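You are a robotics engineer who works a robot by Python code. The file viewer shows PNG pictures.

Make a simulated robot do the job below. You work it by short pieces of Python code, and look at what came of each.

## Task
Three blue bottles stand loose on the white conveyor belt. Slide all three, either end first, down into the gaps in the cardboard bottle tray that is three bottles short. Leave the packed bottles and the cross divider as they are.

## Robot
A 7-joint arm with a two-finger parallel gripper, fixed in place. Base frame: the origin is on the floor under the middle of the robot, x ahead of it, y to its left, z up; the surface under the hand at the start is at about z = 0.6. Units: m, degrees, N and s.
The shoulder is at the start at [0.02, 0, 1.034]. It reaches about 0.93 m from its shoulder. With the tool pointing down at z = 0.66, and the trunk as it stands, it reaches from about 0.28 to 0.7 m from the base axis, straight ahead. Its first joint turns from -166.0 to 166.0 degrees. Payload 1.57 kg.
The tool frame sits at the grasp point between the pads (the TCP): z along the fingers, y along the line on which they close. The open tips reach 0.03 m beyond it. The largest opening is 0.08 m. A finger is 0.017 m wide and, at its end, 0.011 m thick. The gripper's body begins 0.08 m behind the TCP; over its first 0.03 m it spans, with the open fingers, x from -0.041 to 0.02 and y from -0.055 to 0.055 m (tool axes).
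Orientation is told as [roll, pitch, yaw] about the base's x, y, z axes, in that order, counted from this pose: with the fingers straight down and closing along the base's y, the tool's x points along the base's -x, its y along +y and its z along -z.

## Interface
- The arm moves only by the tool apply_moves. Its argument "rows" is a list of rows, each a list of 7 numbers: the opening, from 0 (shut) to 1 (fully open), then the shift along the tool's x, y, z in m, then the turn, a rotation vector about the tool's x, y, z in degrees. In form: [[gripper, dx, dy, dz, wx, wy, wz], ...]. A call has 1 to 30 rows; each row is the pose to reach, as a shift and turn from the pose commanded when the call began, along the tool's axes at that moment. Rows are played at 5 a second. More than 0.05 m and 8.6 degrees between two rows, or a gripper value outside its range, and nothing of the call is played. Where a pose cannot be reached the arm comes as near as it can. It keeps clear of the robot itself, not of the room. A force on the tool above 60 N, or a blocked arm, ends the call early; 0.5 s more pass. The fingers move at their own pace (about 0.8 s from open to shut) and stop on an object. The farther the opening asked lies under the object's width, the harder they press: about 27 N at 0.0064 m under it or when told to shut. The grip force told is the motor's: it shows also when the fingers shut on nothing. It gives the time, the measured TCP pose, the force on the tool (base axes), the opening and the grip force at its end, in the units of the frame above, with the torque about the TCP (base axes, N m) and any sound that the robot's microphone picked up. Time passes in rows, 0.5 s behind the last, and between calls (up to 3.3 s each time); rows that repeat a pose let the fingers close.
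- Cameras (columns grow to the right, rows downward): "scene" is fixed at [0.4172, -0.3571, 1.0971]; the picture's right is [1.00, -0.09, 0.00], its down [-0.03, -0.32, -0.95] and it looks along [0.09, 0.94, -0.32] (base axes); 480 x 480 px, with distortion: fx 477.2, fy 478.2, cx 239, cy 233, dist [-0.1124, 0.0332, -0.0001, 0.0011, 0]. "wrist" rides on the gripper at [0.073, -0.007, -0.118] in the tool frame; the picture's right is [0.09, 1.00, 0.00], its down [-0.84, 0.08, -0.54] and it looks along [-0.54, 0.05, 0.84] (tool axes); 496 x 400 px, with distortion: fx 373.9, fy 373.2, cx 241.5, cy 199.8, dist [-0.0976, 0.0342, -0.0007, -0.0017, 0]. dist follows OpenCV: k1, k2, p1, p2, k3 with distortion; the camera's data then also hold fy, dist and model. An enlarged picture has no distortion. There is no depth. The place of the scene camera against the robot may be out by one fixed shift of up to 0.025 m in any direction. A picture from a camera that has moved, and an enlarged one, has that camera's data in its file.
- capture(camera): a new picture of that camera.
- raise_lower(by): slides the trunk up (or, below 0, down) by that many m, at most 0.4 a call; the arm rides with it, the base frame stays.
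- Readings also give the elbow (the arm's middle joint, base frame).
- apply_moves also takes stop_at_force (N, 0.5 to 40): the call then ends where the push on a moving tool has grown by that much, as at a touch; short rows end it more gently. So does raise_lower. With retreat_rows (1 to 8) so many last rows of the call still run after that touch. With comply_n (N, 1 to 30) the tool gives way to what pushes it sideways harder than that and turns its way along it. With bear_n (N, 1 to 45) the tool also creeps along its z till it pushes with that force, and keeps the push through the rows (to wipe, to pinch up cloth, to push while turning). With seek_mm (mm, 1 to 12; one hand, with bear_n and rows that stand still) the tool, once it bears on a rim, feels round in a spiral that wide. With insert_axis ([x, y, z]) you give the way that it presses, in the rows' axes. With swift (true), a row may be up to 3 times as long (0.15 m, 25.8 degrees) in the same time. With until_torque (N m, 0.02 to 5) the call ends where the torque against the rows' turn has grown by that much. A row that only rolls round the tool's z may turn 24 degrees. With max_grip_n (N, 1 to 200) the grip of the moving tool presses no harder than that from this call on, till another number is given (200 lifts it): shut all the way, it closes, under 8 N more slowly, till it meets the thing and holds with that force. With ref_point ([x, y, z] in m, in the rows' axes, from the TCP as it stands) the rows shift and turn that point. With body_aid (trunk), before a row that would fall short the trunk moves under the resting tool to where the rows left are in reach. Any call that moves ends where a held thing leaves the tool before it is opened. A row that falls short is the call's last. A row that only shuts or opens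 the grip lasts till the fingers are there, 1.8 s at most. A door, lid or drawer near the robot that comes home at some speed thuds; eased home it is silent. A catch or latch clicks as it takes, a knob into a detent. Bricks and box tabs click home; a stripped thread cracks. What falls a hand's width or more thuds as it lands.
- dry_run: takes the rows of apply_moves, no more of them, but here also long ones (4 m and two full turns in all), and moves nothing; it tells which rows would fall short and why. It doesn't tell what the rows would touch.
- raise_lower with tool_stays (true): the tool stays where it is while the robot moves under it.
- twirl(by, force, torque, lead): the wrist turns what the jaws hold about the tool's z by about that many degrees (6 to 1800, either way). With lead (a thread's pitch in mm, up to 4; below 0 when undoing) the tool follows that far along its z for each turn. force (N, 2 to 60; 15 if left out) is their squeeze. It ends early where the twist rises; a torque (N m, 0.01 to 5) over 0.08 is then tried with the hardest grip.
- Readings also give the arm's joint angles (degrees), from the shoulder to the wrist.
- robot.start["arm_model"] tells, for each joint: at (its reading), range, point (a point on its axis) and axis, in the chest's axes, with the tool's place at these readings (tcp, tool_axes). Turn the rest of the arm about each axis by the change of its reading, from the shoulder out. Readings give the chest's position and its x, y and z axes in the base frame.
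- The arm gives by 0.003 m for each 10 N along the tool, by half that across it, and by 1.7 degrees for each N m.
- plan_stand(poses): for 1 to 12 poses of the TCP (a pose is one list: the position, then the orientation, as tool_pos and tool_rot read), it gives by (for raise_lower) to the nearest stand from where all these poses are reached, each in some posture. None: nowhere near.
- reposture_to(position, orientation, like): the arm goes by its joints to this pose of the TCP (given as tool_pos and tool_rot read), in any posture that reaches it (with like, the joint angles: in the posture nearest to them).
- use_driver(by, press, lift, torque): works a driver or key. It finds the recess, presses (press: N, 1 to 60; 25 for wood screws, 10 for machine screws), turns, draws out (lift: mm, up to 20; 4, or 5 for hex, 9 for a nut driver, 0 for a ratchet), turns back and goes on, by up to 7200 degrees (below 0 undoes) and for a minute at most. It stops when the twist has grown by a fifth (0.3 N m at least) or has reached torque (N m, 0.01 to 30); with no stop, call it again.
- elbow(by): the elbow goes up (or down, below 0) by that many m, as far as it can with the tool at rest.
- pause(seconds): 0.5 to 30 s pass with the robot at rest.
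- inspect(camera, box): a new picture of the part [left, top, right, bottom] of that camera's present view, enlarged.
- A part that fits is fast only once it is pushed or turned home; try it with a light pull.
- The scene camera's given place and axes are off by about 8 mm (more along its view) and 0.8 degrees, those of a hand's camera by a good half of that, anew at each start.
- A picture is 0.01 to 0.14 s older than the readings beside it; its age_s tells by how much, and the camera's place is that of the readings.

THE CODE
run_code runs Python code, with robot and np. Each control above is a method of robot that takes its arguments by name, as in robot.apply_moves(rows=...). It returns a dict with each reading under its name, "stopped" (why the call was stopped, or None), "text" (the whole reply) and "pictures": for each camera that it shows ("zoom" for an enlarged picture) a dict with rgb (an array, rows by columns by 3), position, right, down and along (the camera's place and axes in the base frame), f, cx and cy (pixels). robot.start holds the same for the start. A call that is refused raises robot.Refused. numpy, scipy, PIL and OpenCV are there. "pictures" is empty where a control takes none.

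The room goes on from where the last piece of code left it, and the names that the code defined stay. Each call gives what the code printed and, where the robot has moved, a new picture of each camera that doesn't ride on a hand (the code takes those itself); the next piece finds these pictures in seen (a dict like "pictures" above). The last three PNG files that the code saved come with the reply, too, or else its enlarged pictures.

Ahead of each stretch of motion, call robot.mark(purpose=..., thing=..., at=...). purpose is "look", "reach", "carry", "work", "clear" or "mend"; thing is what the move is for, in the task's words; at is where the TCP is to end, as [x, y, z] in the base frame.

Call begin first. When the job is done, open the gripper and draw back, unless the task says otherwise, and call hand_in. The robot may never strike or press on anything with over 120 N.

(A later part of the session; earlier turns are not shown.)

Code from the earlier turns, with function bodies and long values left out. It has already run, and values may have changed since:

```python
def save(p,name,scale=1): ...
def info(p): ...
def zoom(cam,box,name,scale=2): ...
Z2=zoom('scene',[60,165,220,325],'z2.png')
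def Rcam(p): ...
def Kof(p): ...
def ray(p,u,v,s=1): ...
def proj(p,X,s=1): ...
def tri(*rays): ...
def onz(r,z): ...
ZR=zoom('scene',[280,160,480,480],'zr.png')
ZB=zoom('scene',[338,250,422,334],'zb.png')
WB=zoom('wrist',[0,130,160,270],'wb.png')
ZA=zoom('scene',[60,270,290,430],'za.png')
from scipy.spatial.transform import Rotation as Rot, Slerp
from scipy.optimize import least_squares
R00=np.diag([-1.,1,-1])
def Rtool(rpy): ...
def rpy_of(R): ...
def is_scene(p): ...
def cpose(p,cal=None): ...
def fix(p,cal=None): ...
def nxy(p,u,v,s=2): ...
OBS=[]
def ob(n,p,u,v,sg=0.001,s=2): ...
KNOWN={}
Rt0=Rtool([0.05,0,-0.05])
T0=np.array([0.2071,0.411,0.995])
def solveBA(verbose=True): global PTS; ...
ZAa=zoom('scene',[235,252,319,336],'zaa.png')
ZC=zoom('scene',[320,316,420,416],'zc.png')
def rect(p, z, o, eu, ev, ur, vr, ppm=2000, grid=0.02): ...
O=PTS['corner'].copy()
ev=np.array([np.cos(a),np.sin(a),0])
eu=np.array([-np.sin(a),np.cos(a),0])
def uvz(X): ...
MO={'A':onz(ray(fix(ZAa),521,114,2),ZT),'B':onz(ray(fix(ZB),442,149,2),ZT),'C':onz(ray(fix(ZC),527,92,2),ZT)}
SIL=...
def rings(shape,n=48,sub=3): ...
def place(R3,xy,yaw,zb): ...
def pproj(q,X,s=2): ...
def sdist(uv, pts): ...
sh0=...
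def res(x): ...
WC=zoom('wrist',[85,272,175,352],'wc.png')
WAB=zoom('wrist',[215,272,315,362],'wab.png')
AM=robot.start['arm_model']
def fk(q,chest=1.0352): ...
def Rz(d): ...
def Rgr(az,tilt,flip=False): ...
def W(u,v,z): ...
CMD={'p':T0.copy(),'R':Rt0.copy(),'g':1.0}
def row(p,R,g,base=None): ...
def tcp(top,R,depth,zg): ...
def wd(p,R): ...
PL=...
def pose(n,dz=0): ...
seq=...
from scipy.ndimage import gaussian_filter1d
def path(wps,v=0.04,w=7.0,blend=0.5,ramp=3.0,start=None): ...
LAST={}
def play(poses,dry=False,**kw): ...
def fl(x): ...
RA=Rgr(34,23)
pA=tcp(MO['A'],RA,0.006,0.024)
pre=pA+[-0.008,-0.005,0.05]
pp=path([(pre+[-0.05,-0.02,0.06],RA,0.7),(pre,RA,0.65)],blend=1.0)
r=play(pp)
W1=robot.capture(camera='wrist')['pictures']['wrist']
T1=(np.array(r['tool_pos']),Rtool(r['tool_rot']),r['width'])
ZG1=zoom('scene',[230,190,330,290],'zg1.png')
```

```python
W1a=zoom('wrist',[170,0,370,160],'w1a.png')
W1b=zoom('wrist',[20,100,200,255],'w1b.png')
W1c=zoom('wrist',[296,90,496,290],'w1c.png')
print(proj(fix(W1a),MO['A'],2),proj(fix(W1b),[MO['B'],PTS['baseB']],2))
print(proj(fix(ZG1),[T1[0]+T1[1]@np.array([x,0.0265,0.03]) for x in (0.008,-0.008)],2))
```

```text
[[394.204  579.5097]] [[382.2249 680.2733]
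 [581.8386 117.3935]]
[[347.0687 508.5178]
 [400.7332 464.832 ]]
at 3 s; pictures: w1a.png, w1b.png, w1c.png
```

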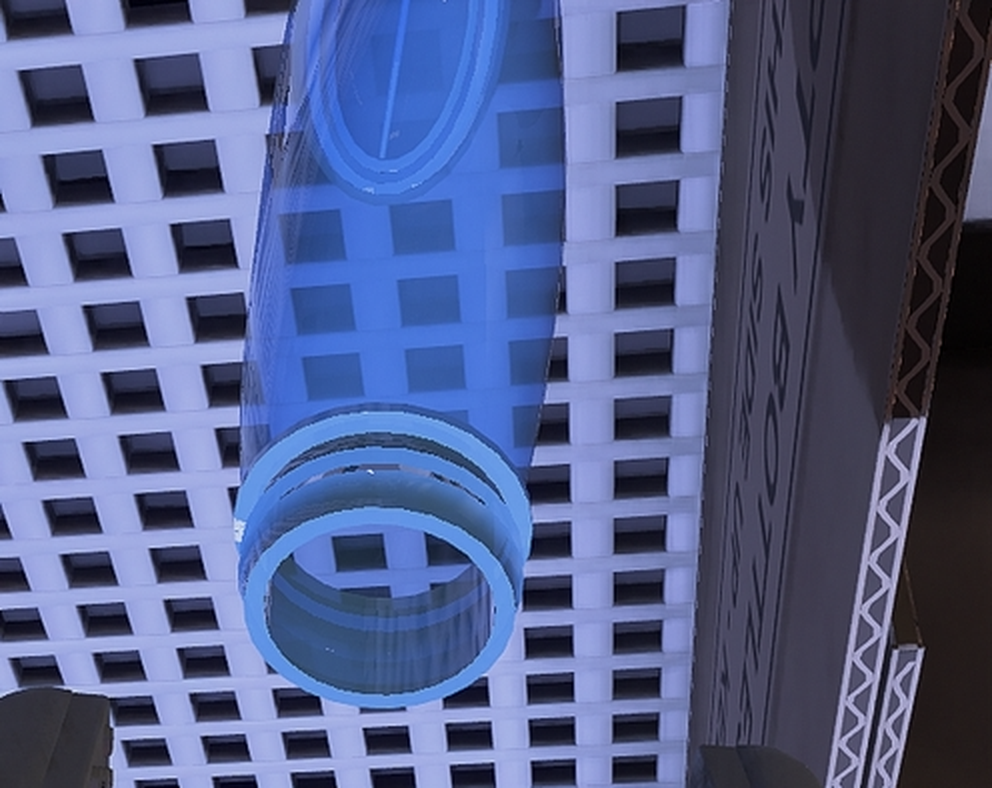

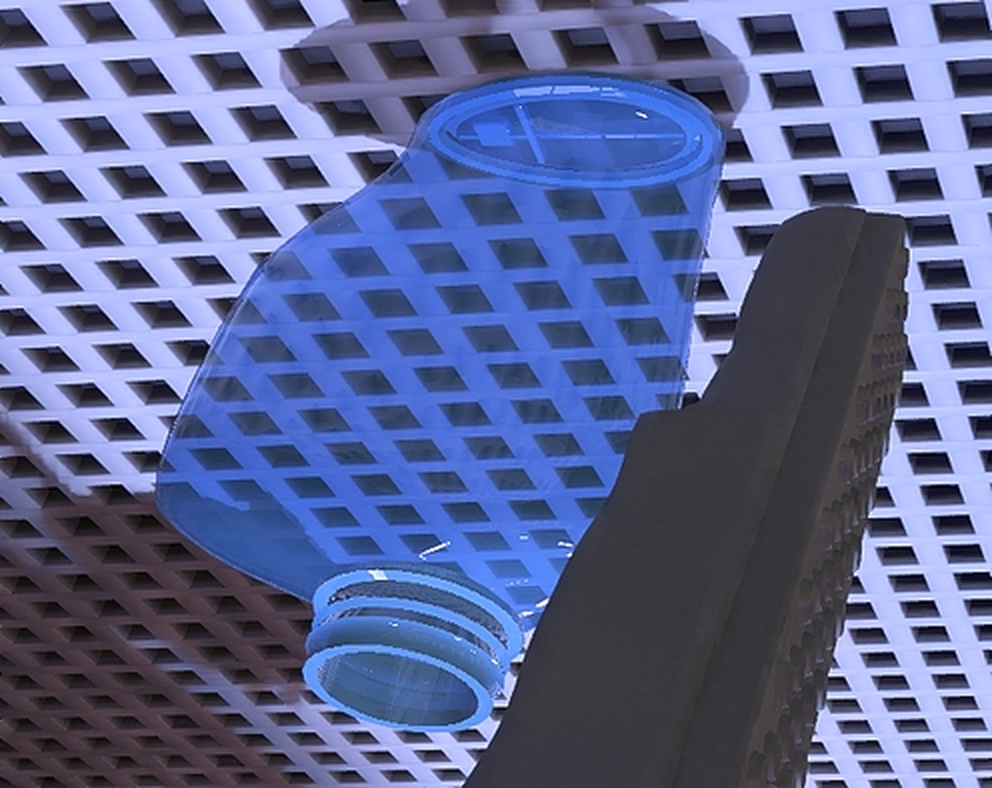

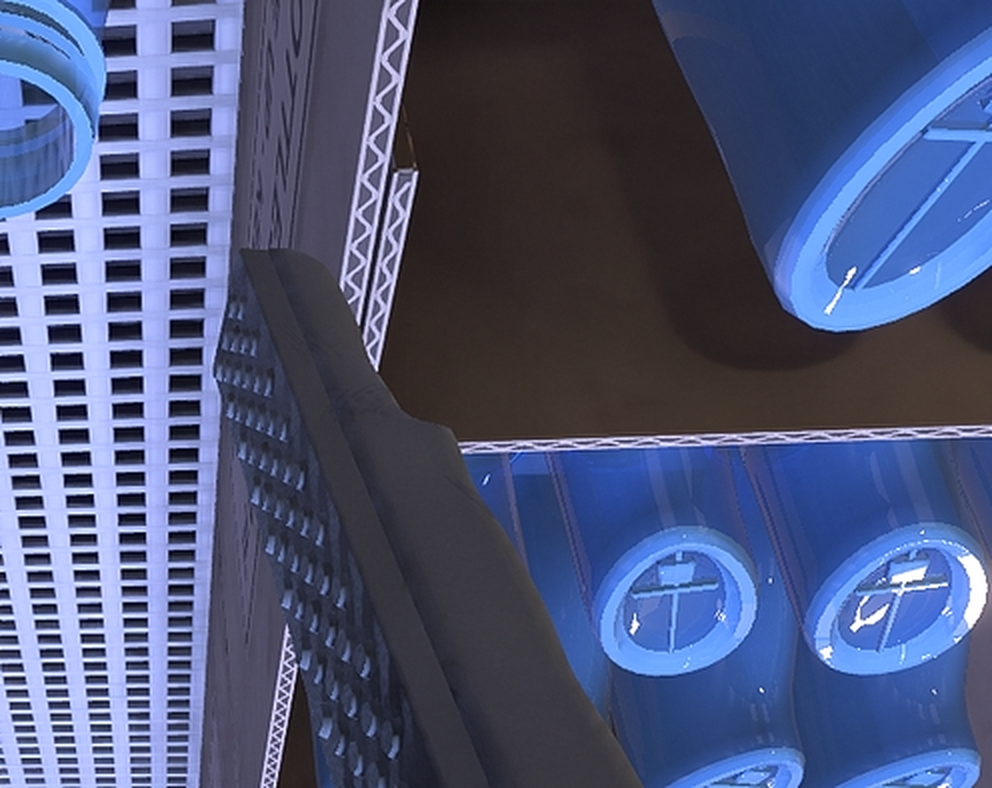

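```python
OBS[:]=[o for o in OBS if not(o[0]=='divF' and o[1] is Z2)]
ob('mouthA',W1a,380,612,0.002); ob('mouthA',WAB,593,476,0.0012); ob('mouthA',ZAa,521,114,0.0008)
ob('mouthB',W1b,398,689,0.002); ob('mouthB',ZB,442,149,0.0008)
ob('baseB',W1b,568,135,0.002)
ob('flap',W1a,908,647,0.002); ob('flap',WAB,877,378,0.0012); ob('flap',ZG1,268,584,0.001)
for n,x,uv in(('f5',0.008,(316,498)),('f6',-0.008,(365,457))):
    KNOWN[n]=T1[0]+T1[1]@np.array([x,0.0265,0.03]); ob(n,ZG1,*uv,0.0008)
solveBA()
O=PTS['corner'].copy(); d=PTS['cornerR2']-O; d2=PTS['cornerL']-O; a=(np.arctan2(d[1],d[0])+np.arctan2(d2[1],d2[0])-np.pi/2)/2; print(np.degrees(a))
ev=np.array([np.cos(a),np.sin(a),0]); eu=np.array([-np.sin(a),np.cos(a),0])
for n in ('divF','divR','cross','flap','pk1','pk2','pk3','pk4','mouthA'): print(n,uvz(PTS[n]))
for n,p,a_,b_ in(('A',W1a,(408,0),(384,156)),('B',W1b,(535,135),(688,136)),('C',WC,(497,191),(620,268))):
    d=onz(ray(fix(p),*a_,2),0.607)-onz(ray(fix(p),*b_,2),0.607); print(n,np.degrees(np.arctan2(d[1],d[0])))
```

```text
scene [ 0.0157  0.005  -0.0148] [ 0.1419  0.3144 -0.0816] wrist [-0.003  -0.0019 -0.001 ] [ 0.1189 -0.3923  0.0838] cost 10.962111408452012
baseB [0.7935 0.4741 0.6012] [0.0023 0.0012 0.0022]
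baseC [0.7003 0.232  0.6011] [0.0019 0.0016 0.0021]
bolt [0.3835 0.3168 0.7017] [0.0009 0.001  0.001 ]
corner [0.4374 0.4098 0.7484] [0.0007 0.0009 0.0008]
cornerL [0.1443 0.7016 0.7485] [0.0019 0.0037 0.0009]
cornerLo [0.4374 0.4098 0.627 ] [0.0009 0.0013 0.0015]
cornerR2 [0.7945 0.7688 0.7484] [0.0023 0.0043 0.0009]
cornerR3 [1.1416 1.1132 0.7484] [0.0067 0.0123 0.0009]
cross [0.4673 0.7291 0.7483] [0.0012 0.0017 0.0009]
divF [0.2944 0.5549 0.7484] [0.0007 0.0012 0.0009]
divR [0.6081 0.5867 0.7485] [0.0011 0.0012 0.0009]
flap [0.5605 0.5386 0.7471] [0.0007 0.0011 0.0011]
g1 [0.3905 0.2101 0.7048] [0.0012 0.0012 0.0011]
g2 [0.4801 0.1207 0.7047] [0.0016 0.0013 0.0012]
mouthA [0.6002 0.4952 0.7393] [0.0007 0.0008 0.0009]
mouthB [0.7934 0.4744 0.7384] [0.0013 0.001  0.0011]
pk1 [0.4303 0.519  0.7415] [0.0011 0.0013 0.0011]
pk2 [0.5141 0.6039 0.7415] [0.0014 0.0016 0.0012]
pk3 [0.2883 0.6611 0.7415] [0.001  0.0019 0.0012]
pk4 [0.4036 0.7119 0.7415] [0.0014 0.002  0.0012]
s1 [0.2287 0.3597 0.7172] [0.0007 0.001  0.0008]
s2 [0.2844 0.4162 0.7171] [0.0007 0.001  0.0009]
s3 [0.2893 0.299  0.7172] [0.0009 0.001  0.0009]
[]
45.148436383256396
divF [0.2037 0.002  0.7484]
divR [0.0038 0.2458 0.7485]
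cross [0.204  0.2474 0.7483]
flap [0.0036 0.178  0.7471]
pk1 [0.0821 0.0723 0.7415]
pk2 [0.0826 0.1917 0.7415]
pk3 [0.2829 0.0729 0.7415]
pk4 [0.237  0.1902 0.7415]
mouthA [-0.0551  0.1753  0.7393]
A -149.21986941634566
B -50.09026715138575
C -130.88078261275908
at 3 s; pictures: none, as the robot has not moved
```

```python
ZT=0.739
MO={'A':PTS['mouthA'].copy(),'B':PTS['mouthB'].copy(),'C':onz(ray(fix(ZC),527,91,2),ZT)}
SILS=[(n,*SIL[n]) for n in 'ABC']+[
('A',W1a,[(290,15),(277,100),(264,200),(248,300),(240,400),(561,20),(566,130),(563,240),(550,340),(533,450)]),
('A',WAB,[(417,60),(423,150),(440,230),(465,305),(485,365),(684,270),(692,340)]),
('B',W1b,[(290,591),(230,566),(180,535),(158,500),(162,455),(185,395),(215,335),(262,265),(300,233),(350,199),(390,170),(413,140),(435,106),(490,80),(560,73),(640,80),(700,102),(724,140),(715,215),(700,290),(686,370)]),
('B',WAB,[(195,690),(228,632),(244,590),(248,545),(285,493),(350,457),(420,446),(470,462),(483,510),(492,600),(502,700)]),
('C',WC,[(350,183),(385,167),(400,127),(440,110),(520,127),(600,175),(652,232),(665,280),(645,380),(618,490),(595,590),(565,675),(540,718),(200,600),(250,680)])]
def rings2(shape,egg,n=40,sub=8):
    R3=rings(shape,n,sub); t=np.linspace(0,2*np.pi,n,endpoint=False)
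    R3[...,1]*=(1-egg[0]*np.cos(t)+egg[1]*np.cos(t)**2); return R3
FXS=[fix(s[1]) for s in SILS]
y0={'A':np.radians(-148),'B':np.radians(-51),'C':np.radians(-132)}
def res(x):
    sh=x[:30].reshape(3,10); zb=x[30]; r=[]
    R3=rings2(sh,x[34:36])
    for (n,p,pts),q in zip(SILS,FXS):
        i='ABC'.index(n)
        sc=np.linalg.norm(MO[n]-q['position'])/q['f']/2
        r+=list(sdist(pproj(q,place(R3,MO[n][:2]+x[36+2*i:38+2*i],x[31+i],zb)),pts)*sc/0.0006)
    r+=list((sh-sh0).ravel()/0.006)+list(np.diff(sh[2],2)/0.001)+[(x[31+i]-y0[n])/0.04 for i,n in enumerate('ABC')]+list(x[34:36]/0.2)+list(x[36:]/0.001)
    return np.array(r)
sol=least_squares(res,np.r_[sh0.ravel(),0.6,[y0[n] for n in 'ABC'],0,0,np.zeros(6)],x_scale=0.01)
SH=sol.x[:30].reshape(3,10);EGG=sol.x[34:36]; print(SH,sol.x[30],np.degrees(sol.x[31:34]),sol.x[34:],sol.cost); print(MO)
```

```text
[[0.0333 0.0337 0.0385 0.051  0.0583 0.0597 0.0599 0.0575 0.041  0.0138]
 [0.0331 0.0346 0.0355 0.0353 0.0366 0.0376 0.0381 0.0366 0.0325 0.0181]
 [0.0173 0.0178 0.018  0.0182 0.0184 0.0187 0.019  0.0187 0.0177 0.0165]] 0.5996298810462669 [-149.2611  -48.5049 -134.9251] [ 0.1284 -0.0077  0.0005  0.0003  0.0002 -0.0001  0.0002  0.0011] 36.43481257020551
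{'A': array([0.6002, 0.4952, 0.7393]), 'B': array([0.7934, 0.4744, 0.7384]), 'C': array([0.6995, 0.2318, 0.739 ])}
at 3 s; pictures: none, as the robot has not moved
```

```python
YAW={'A':-149.0,'B':-49.5,'C':-133.0}
RA=Rgr(31,23); pA=tcp(MO['A'],RA,0.006,0.024)
robot.mark(purpose='reach',thing='loose blue bottle beside the tray',at=fl(pA))
pp=path([(pA+[0,0,0.022],RA,0.62),(pA,RA,0.58)],v=0.02,ramp=2)
pp+= [(pA,RA,0.58),(pA,RA,0.0)]
r=play(pp,max_grip_n=15)
W2=robot.capture(camera='wrist')['pictures']['wrist']; save(W2,'w2.png',2); T2=(np.array(r['tool_pos']),Rtool(r['tool_rot']),r['width'])
ZG2=zoom('scene',[225,230,331,336],'zg2.png')
```

```text
t: 6.8
tool_pos: [0.5928, 0.4906, 0.7544]
tool_rot: [0.0, -22.8, 31.3]
force: [0.6, -0.6, 1.0]
mean force: [0.07, -0.02, -0.03]
torque: [-0.01, 0.02, -0.02]
width: 0.0
grasp_force: 0.0
joint angles: [-36.8, 74.8, 13.6, 45.2, -25.0, 39.7, 23.0]
elbow: [0.2986, 0.2192, 1.0957]
joints allow a turn about the tool's z of: [170.0, -210.0]
trunk travel left (down, up): [-0.214, 0.266]
chest position: [0.0003, 0.0004, 1.0352]
chest axes: [[1.0, 0.0, 0.0], [0.0, 1.0, 0.0], [0.0, 0.0, 1.0]]
err mm [ 0.6684  0.1853 -1.0146] deg [-0.1035  0.1712  0.3   ]
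at 7 s; pictures: scene, w2.png, zg2.png
```

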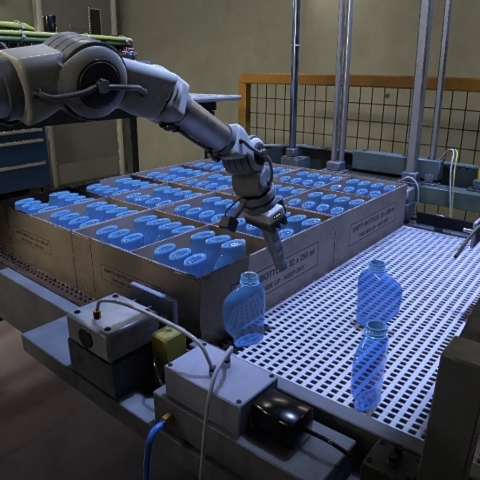

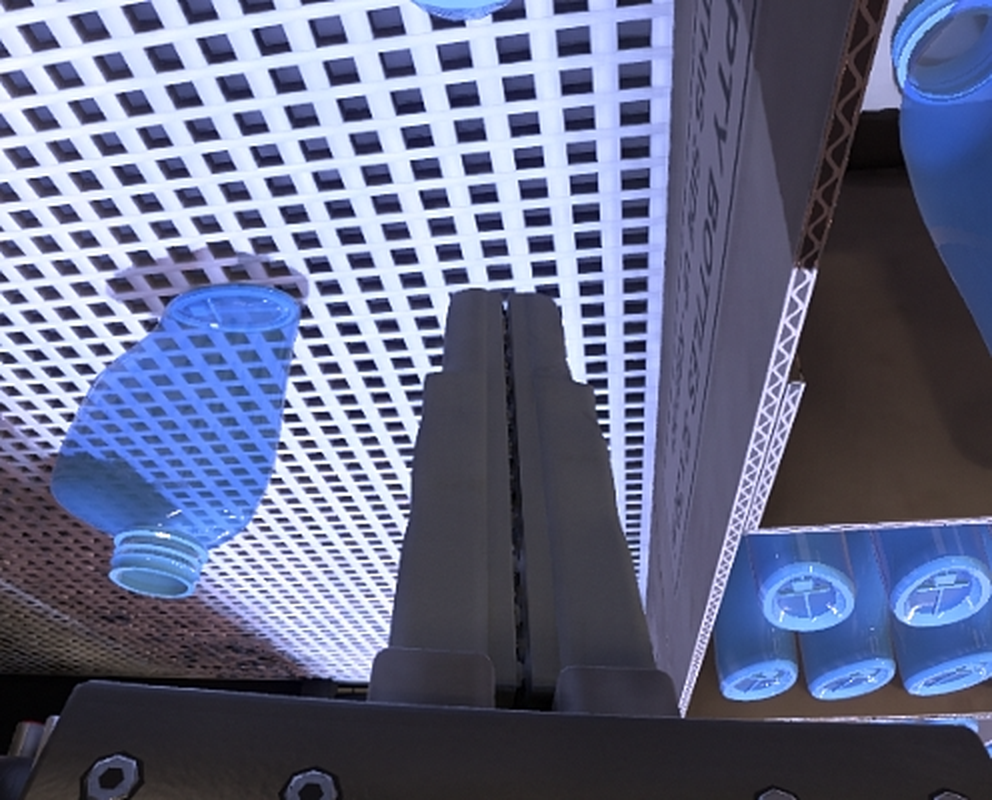

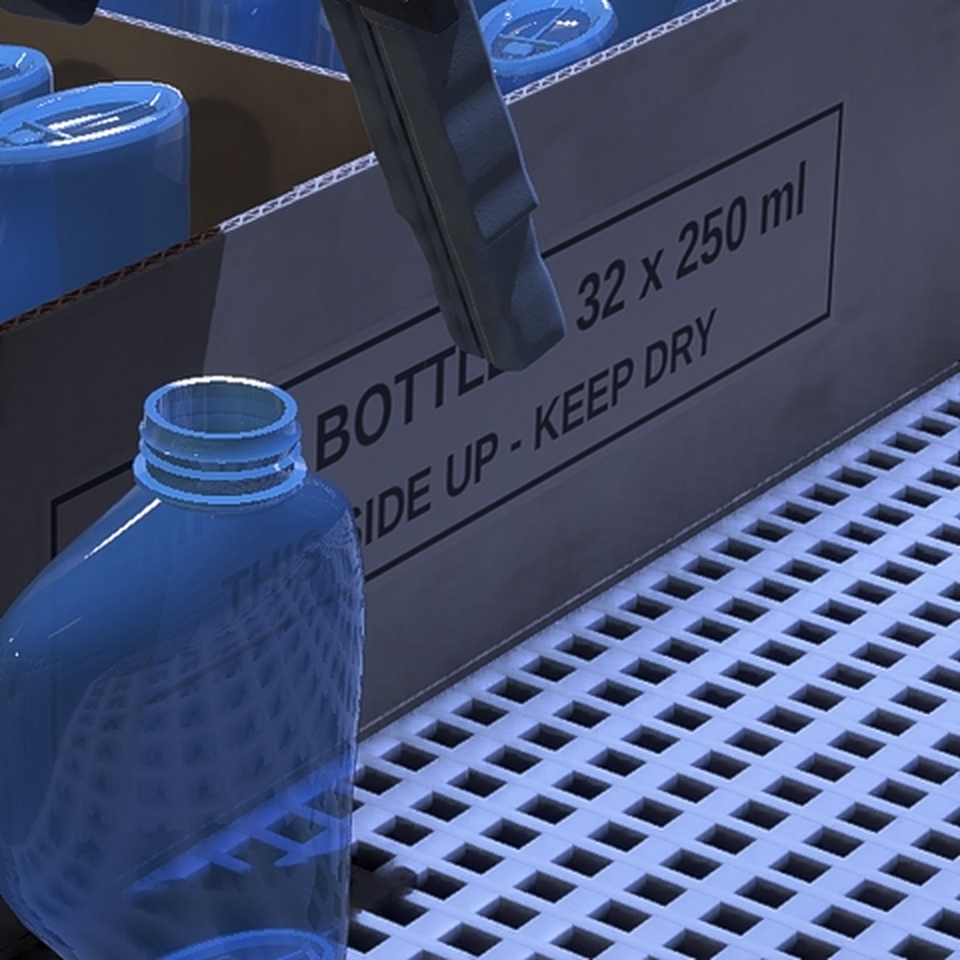

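```python
print('old mouth in ZG2',proj(fix(ZG2),MO['A'],2),'tip',proj(fix(ZG2),[T2[0]+T2[1]@np.array([x,0,0.03]) for x in (0.008,-0.008)],2))
print('old mouth in W2',proj(fix(W2),MO['A'],2),'tip',proj(fix(W2),[T2[0]+T2[1]@np.array([x,0,0.03]) for x in (0.008,-0.008)],2),'B',proj(fix(W2),MO['B'],2))
ZA2=zoom('scene',[200,264,290,354],'za2.png')
Z3b=zoom('scene',[240,240,420,420],'z3b.png')
W2a=zoom('wrist',[170,0,290,90],'w2a.png')
m=onz(ray(fix(ZG2),221,407,2),0.7393); print(m,uvz(m),m-MO['A'])
```

```text
old mouth in ZG2 [[501.223  287.0599]] tip [[484.3875 357.2407]
 [534.8567 316.2861]]
old mouth in W2 [[503.1925 366.233 ]] tip [[506.2991 295.6113]
 [499.0381 360.0074]] B [[152.335  583.7513]]
[0.5306 0.4354 0.7393] [-0.048   0.0838  0.7393] [-0.0696 -0.0598 -0.    ]
at 7 s; pictures: za2.png, z3b.png, w2a.png
```

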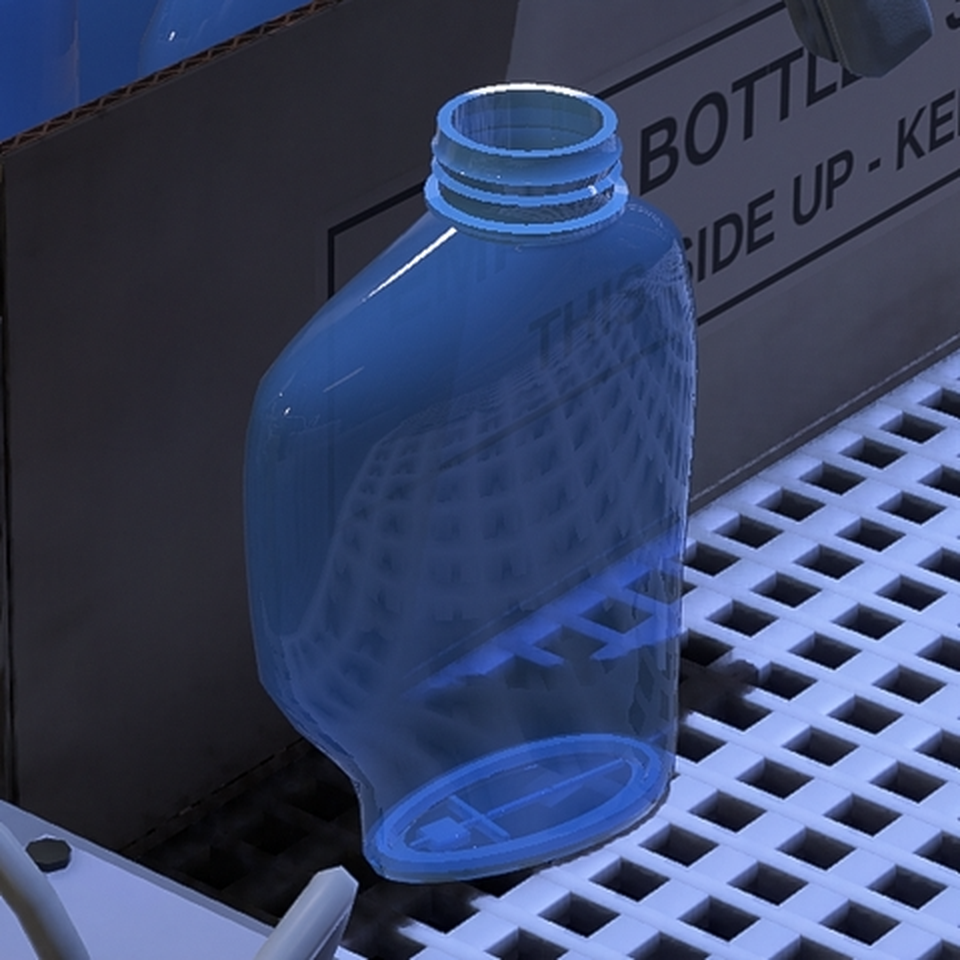

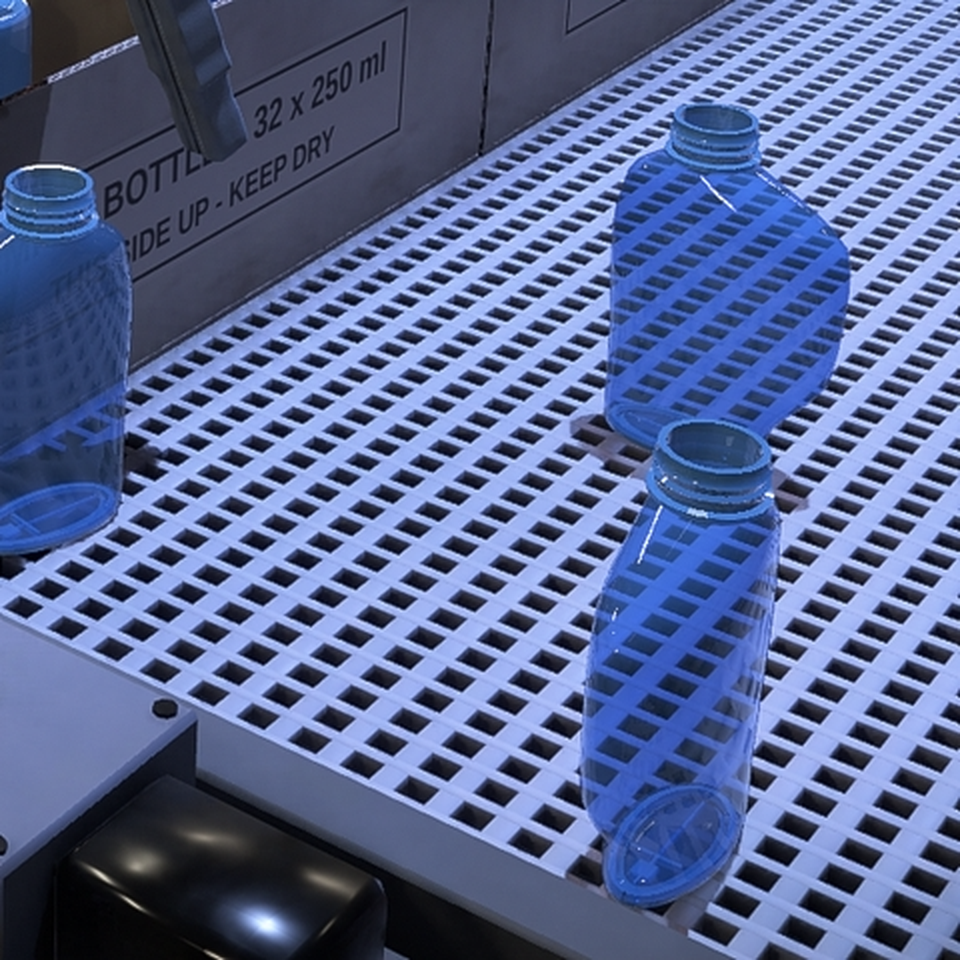

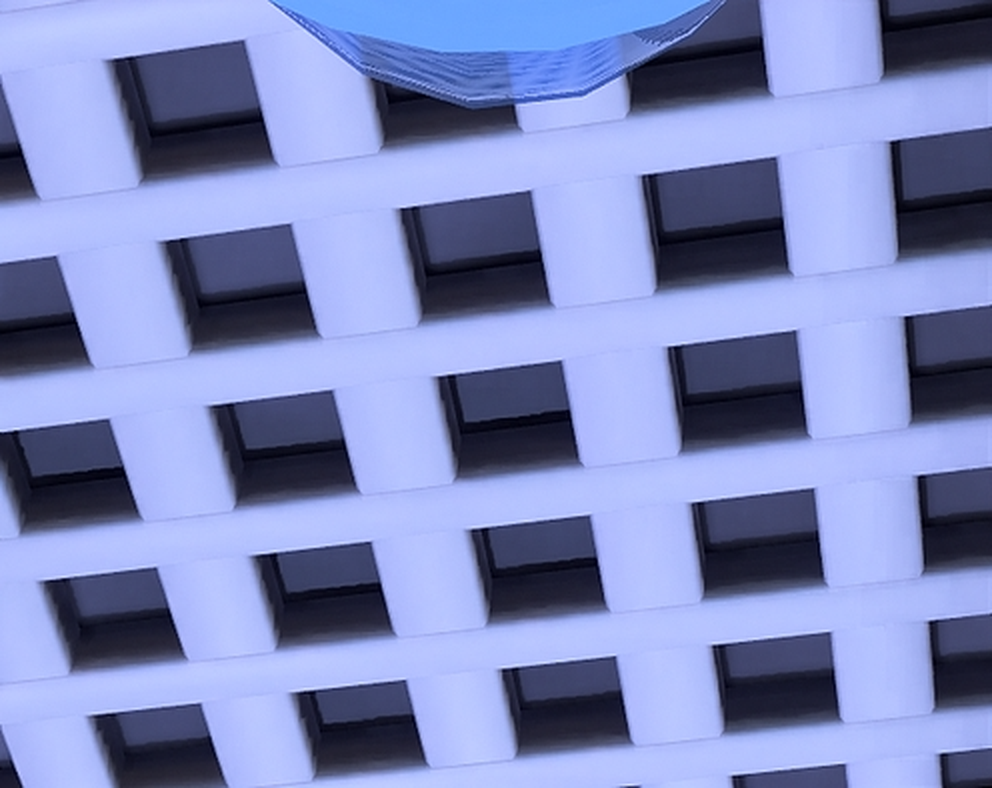

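```python
R3=rings2(SH,EGG)
def fitpose(views,xy0,yaw0,zb=0.5996,sxy=0.001):
    qs=[fix(p) for p,_ in views]
    def res(x):
        r=[]
        for (p,pts),q in zip(views,qs):
            sc=np.linalg.norm(np.r_[xy0[:2],zb+0.07]-q['position'])/q['f']/2
            r+=list(sdist(pproj(q,place(R3,x[:2],x[2],zb)),pts)*sc/0.0006)
        return np.r_[r,(x[:2]-xy0[:2])/sxy]
    s=least_squares(res,np.r_[xy0[:2],np.radians(yaw0)],x_scale=[0.001,0.001,0.02]); return s.x[:2],np.degrees(s.x[2]),s.cost
m=onz(ray(fix(ZA2),528,120,2),0.7393); print(m)
print(fitpose([(ZA2,[(420,220),(380,258),(320,312),(270,365),(252,405),(244,480),(249,580),(259,670),(280,712),(320,750),(352,785),(360,840),(385,876),(440,883),(520,872),(600,846),(655,812),(676,765),(682,640),(690,500),(698,350),(695,270),(678,228),(640,204)])],m,-149))
print(proj(fix(W2a),m+0.0158*np.array([np.cos(0.54),np.sin(0.54),0]),2))
```

```text
[0.5307 0.4352 0.7393]
(array([0.5304, 0.436 ]), np.float64(-149.46100056597507), np.float64(5.035067046747264))
[[416.7779  40.187 ]]
at 7 s; pictures: none, as the robot has not moved
```

```python
MO['A']=np.array([0.5307,0.4357,0.7393]); YAW['A']=-149.3
RA=Rgr(30.7,23); pA=tcp(MO['A'],RA,0.006,0.024)
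robot.mark(purpose='mend',thing='loose blue bottle beside the tray',at=fl(pA))
pp=path([(CMD['p']+[-0.02,-0.017,0.033],RA,0.4),(pA+[0,0,0.037],RA,0.58),(pA,RA,0.58)],v=0.022,ramp=2.5,blend=0.45)
for x in pp: print(x[0]-pA,round(x[2],2))
r=play(pp)
W3=robot.capture(camera='wrist')['pictures']['wrist']; save(W3,'w3.png',2); T3=(np.array(r['tool_pos']),Rtool(r['tool_rot']),r['width'])
ZG3=zoom('scene',[205,235,295,325],'zg3.png')
print(proj(fix(W3),MO['A'],2))
```

```text
[0.0676 0.0579 0.0031] 0.04
[0.0622 0.0533 0.0121] 0.15
[0.0532 0.0456 0.0256] 0.32
[0.0411 0.0353 0.0332] 0.43
[0.0266 0.0229 0.0349] 0.48
[0.0123 0.0105 0.0358] 0.54
[0.0019 0.0016 0.031 ] 0.58
[0.     0.     0.0153] 0.58
[0.     0.     0.0038] 0.58
[0. 0. 0.] 0.58
t: 9.3
tool_pos: [0.5223, 0.4313, 0.7559]
tool_rot: [0.1, -23.2, 30.8]
force: [0.0, -0.8, -0.9]
torque: [0.01, 0.01, -0.01]
width: 0.0465
grasp_force: 0.1
joint angles: [-38.2, 58.5, 6.2, 80.4, -27.0, 20.2, 33.3]
elbow: [0.274, 0.2038, 1.1937]
joints allow a turn about the tool's z of: [200.0, -230.0]
trunk travel left (down, up): [-0.214, 0.266]
chest position: [0.0003, 0.0004, 1.0352]
chest axes: [[1.0, 0.0, 0.0], [0.0, 1.0, 0.0], [0.0, 0.0, 1.0]]
err mm [-0.3367  0.3876  0.5079] deg [ 0.1813 -0.1249  0.1392]
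[[507.7254 369.2781]]
at 9 s; pictures: scene, w3.png, zg3.png
```

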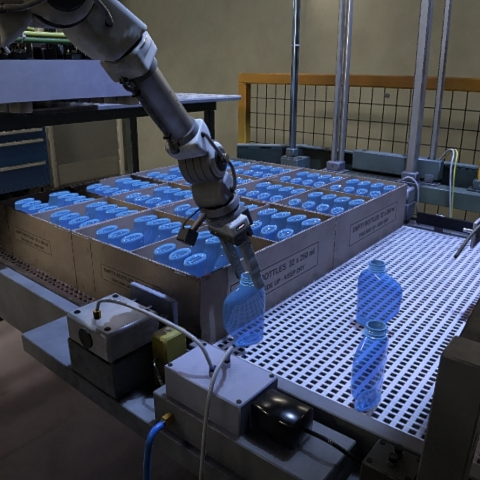

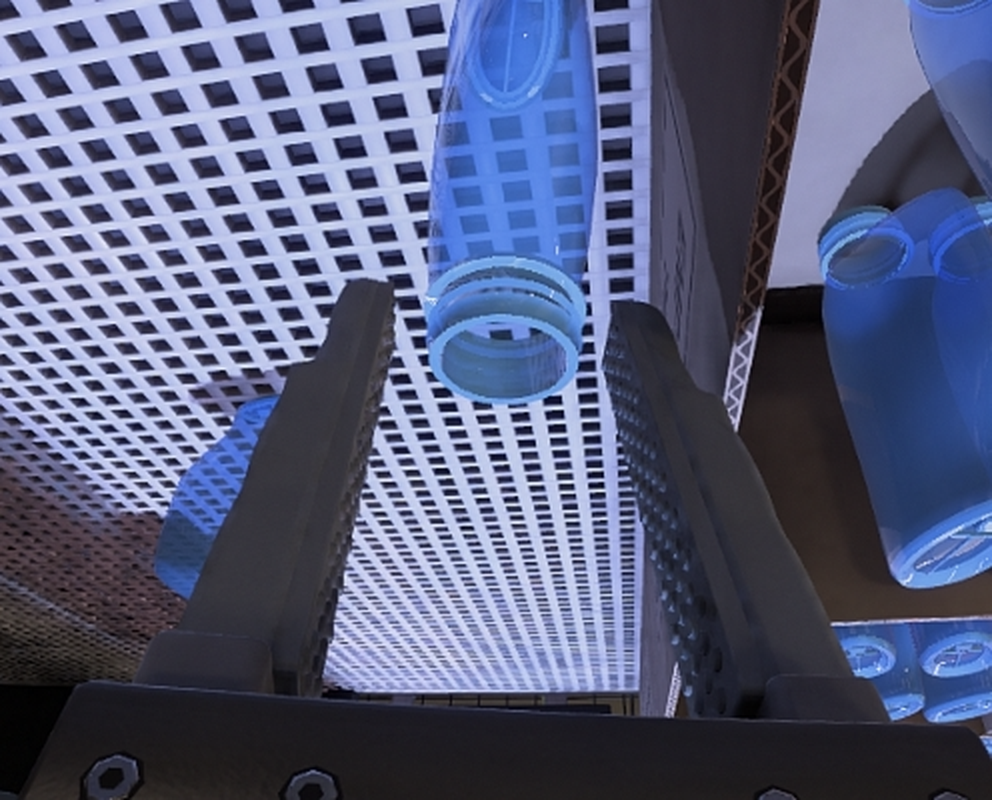

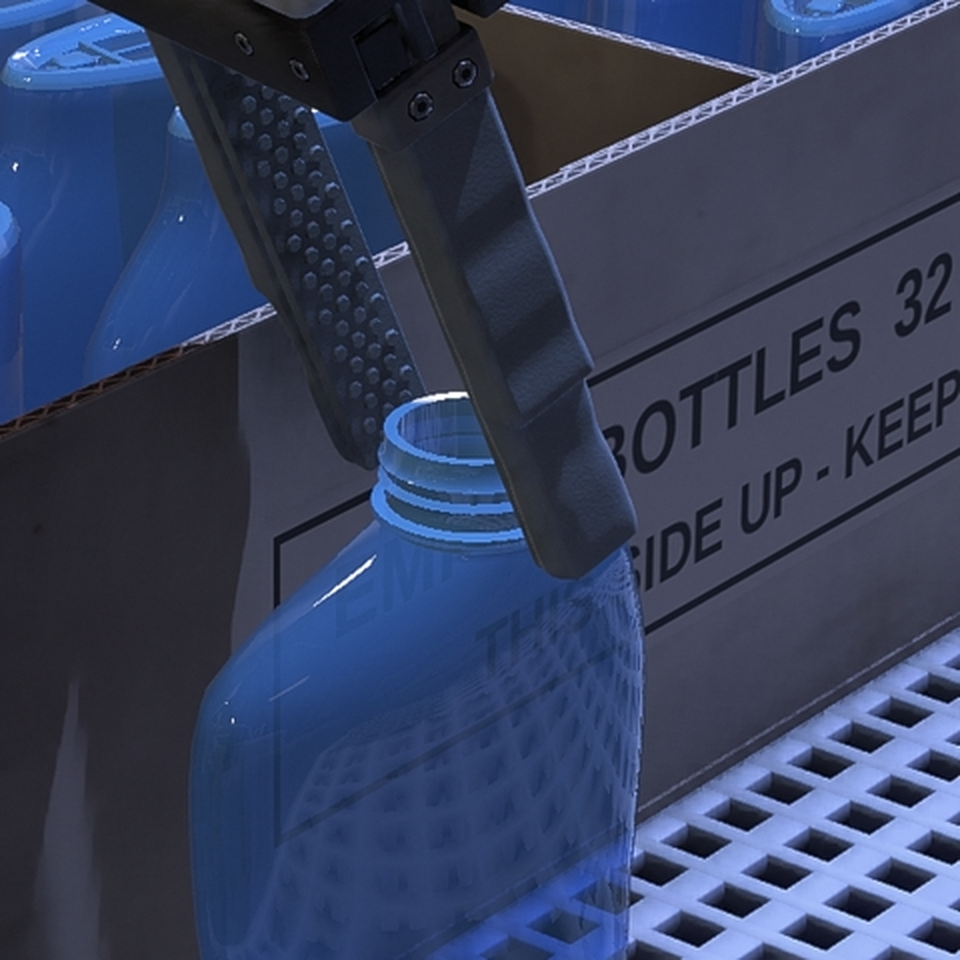

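```python
r=play([(pA,RA,0.0)],max_grip_n=7.5)
W4=robot.capture(camera='wrist')['pictures']['wrist']; save(W4,'w4.png',2); T4=(np.array(r['tool_pos']),Rtool(r['tool_rot']),r['width'])
ZG4=zoom('scene',[190,240,305,355],'zg4.png')
```

```text
t: 10.7
tool_pos: [0.5223, 0.4313, 0.756]
tool_rot: [0.0, -23.2, 30.8]
force: [0.0, 0.7, -0.7]
mean force: [-0.06, 0.06, -0.01]
torque: [-0.02, -0.02, 0.02]
width: 0.0308
grasp_force: 5.4
joint angles: [-38.2, 58.4, 6.2, 80.4, -27.0, 20.2, 33.3]
elbow: [0.274, 0.2038, 1.1937]
joints allow a turn about the tool's z of: [200.0, -230.0]
trunk travel left (down, up): [-0.214, 0.266]
chest position: [0.0003, 0.0004, 1.0352]
chest axes: [[1.0, 0.0, 0.0], [0.0, 1.0, 0.0], [0.0, 0.0, 1.0]]
err mm [-0.3367  0.3876  0.6079] deg [ 0.1023 -0.1719  0.1   ]
at 11 s; pictures: scene, w4.png, zg4.png
```

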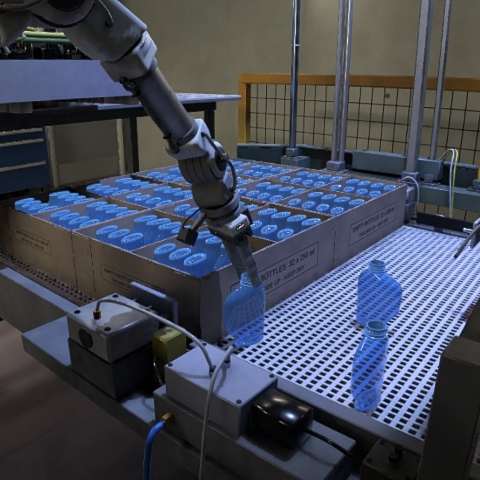

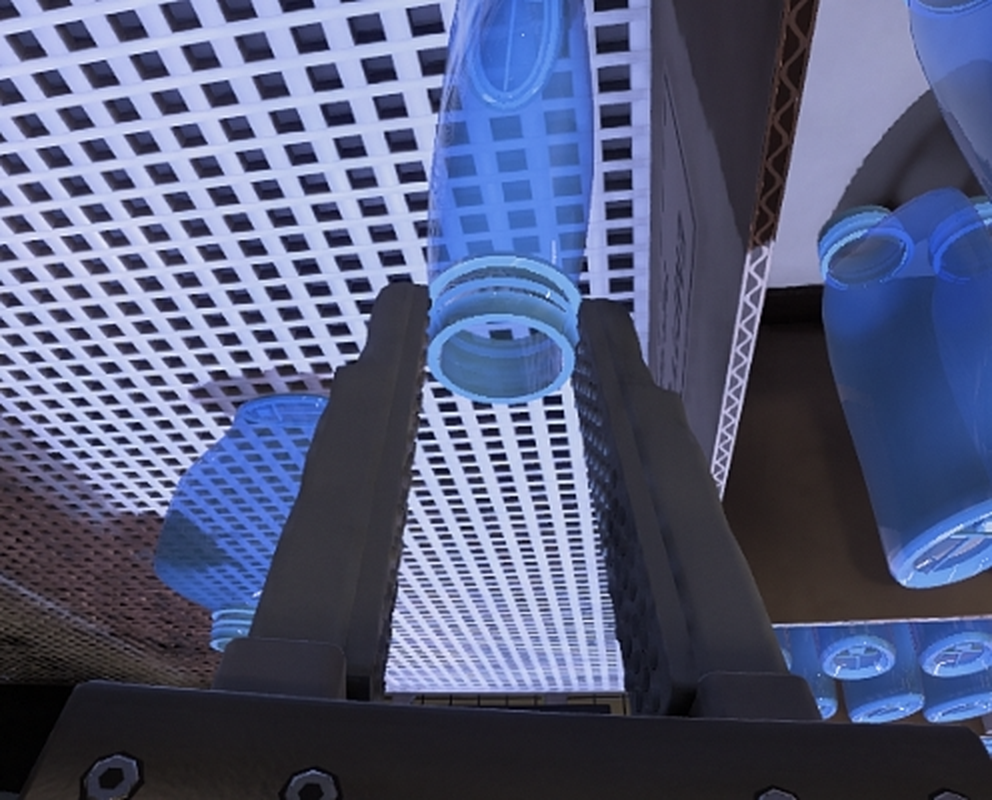

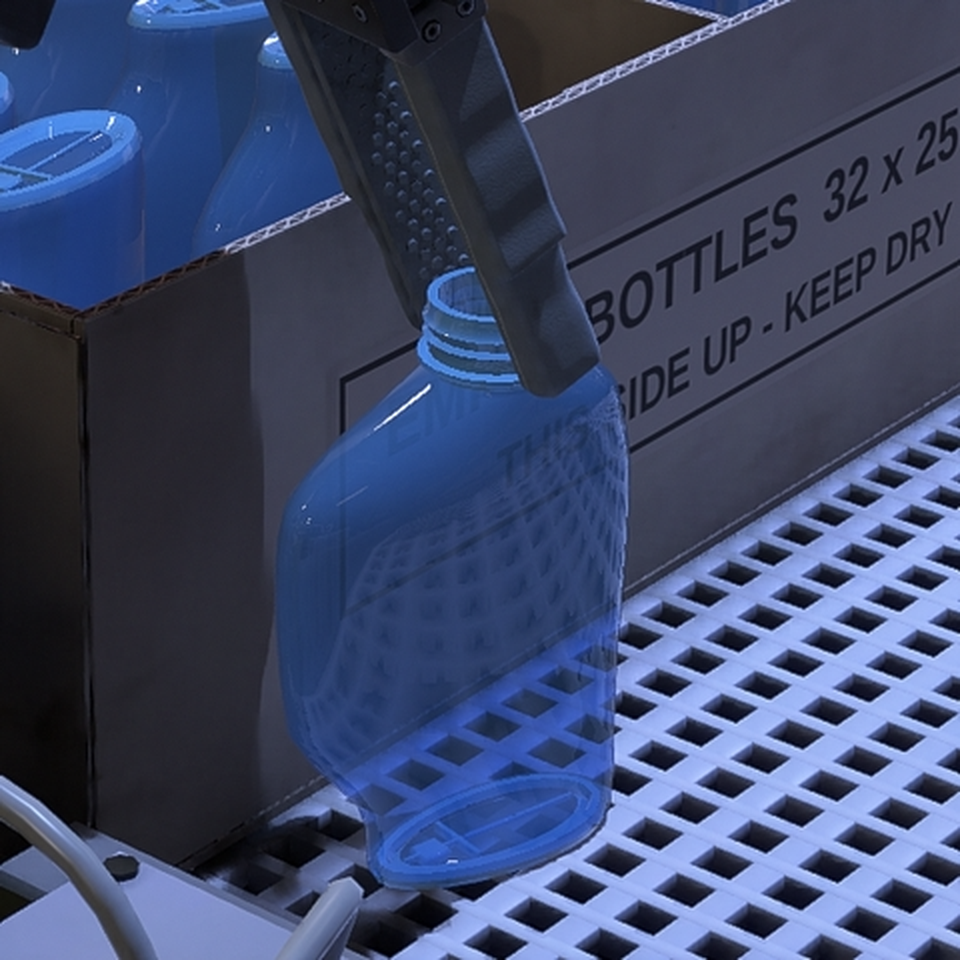

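```python
ZB0=0.5996; RIM=0.7485
def hold(n,p,R):
    global HELD
    Rb=Rz(YAW[n]); HELD={'top':R.T@(MO[n]-p),'R':R.T@Rb}
def tool_for(top,yaw):
    R=Rz(yaw)@HELD['R'].T; return np.array(top)-R@HELD['top'],R
BP=rings2(SH,EGG,24,3).reshape(-1,3)-[0,0,0.1397]
def heldpts(p,R): return p+(HELD['top']+BP@HELD['R'].T)@R.T
def touv(X): return np.c_[(X-O)@eu,(X-O)@ev,X[:,2]]
def boxd(Q,lo,hi): return np.linalg.norm(np.maximum(0,np.maximum(np.array(lo)-Q,Q-np.array(hi))),axis=1).min()
WALLS={'right':([-0.002,-0.002,0.6],[0.0018,0.5,RIM]),'flap':([0,0.178,0.6],[0.0052,0.247,RIM]),'front':([0,-0.002,0.6],[0.41,0.0018,RIM]),'flapF':([0.204,0,0.6],[0.275,0.0052,RIM]),'divV':([0.2023,0,0.6],[0.2055,0.5,RIM]),'divU':([0,0.2445,0.6],[0.41,0.2485,RIM])}
def clear(poses,fn=heldpts):
    ps=[(CMD['p'],CMD['R'])]+[x[:2] for x in poses]; out={}
    for a,b in zip(ps[:-1],ps[1:]):
        for t in (0.25,0.5,0.75,1):
            Q=touv(fn(a[0]*(1-t)+b[0]*t,Slerp([0,1],Rot.from_matrix([a[1],b[1]]))(t).as_matrix()))
            for k,w in WALLS.items(): out[k]=min(out.get(k,9),round(float(boxd(Q,*w)),4))
    return out
hold('A',pA,RA)
AZ=np.degrees(a); ZH=0.7393
tg=lambda u,v,dz,yaw:(*tool_for(W(u,v,ZH+dz),yaw),0.0)
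pp=path([tg(-0.05,0.09,0.05,-148),tg(-0.048,0.155,0.182,-139),tg(0.036,0.192,0.182,AZ-180),tg(0.036,0.192,0.163,AZ-180)],v=0.03,blend=0.5)
print(clear(pp)); play(pp,dry=True)
robot.mark(purpose='carry',thing='blue bottle to the rear gap of the tray',at=fl(tg(0.037,0.192,0.003,AZ-180)[0]))
r=play(pp,max_grip_n=12)
W5=robot.capture(camera='wrist')['pictures']['wrist']; save(W5,'w5.png',2); T5=(np.array(r['tool_pos']),Rtool(r['tool_rot']),r['width'])
ZG5=zoom('scene',[190,140,315,265],'zg5.png')
W5a=zoom('wrist',[150,0,350,160],'w5a.png')
```

```text
{'right': 0.022, 'flap': 0.0195, 'front': 0.0399, 'flapF': 0.2188, 'divV': 0.1496, 'divU': 0.024}
14 every row is in reach
t: 14.0
tool_pos: [0.541, 0.5667, 0.9165]
tool_rot: [0.1, -23.1, 45.2]
force: [-1.1, 0.3, -0.1]
torque: [-0.03, -0.02, 0.0]
width: 0.0305
grasp_force: 10.2
joint angles: [-41.0, 66.0, 22.3, 36.2, -24.7, 57.3, 10.6]
elbow: [0.2692, 0.2352, 1.1525]
joints allow a turn about the tool's z of: [170.0, -190.0]
trunk travel left (down, up): [-0.214, 0.266]
chest position: [-0.0007, -0.0008, 1.0329]
chest axes: [[1.0, 0.0, 0.0], [0.0, 1.0, 0.0], [0.0, 0.0, 1.0]]
err mm [ 0.2791  2.0209 -1.8921] deg [ 0.1358 -0.0052  0.0907]
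at 14 s; pictures: scene, w5.png, zg5.png, w5a.png
```

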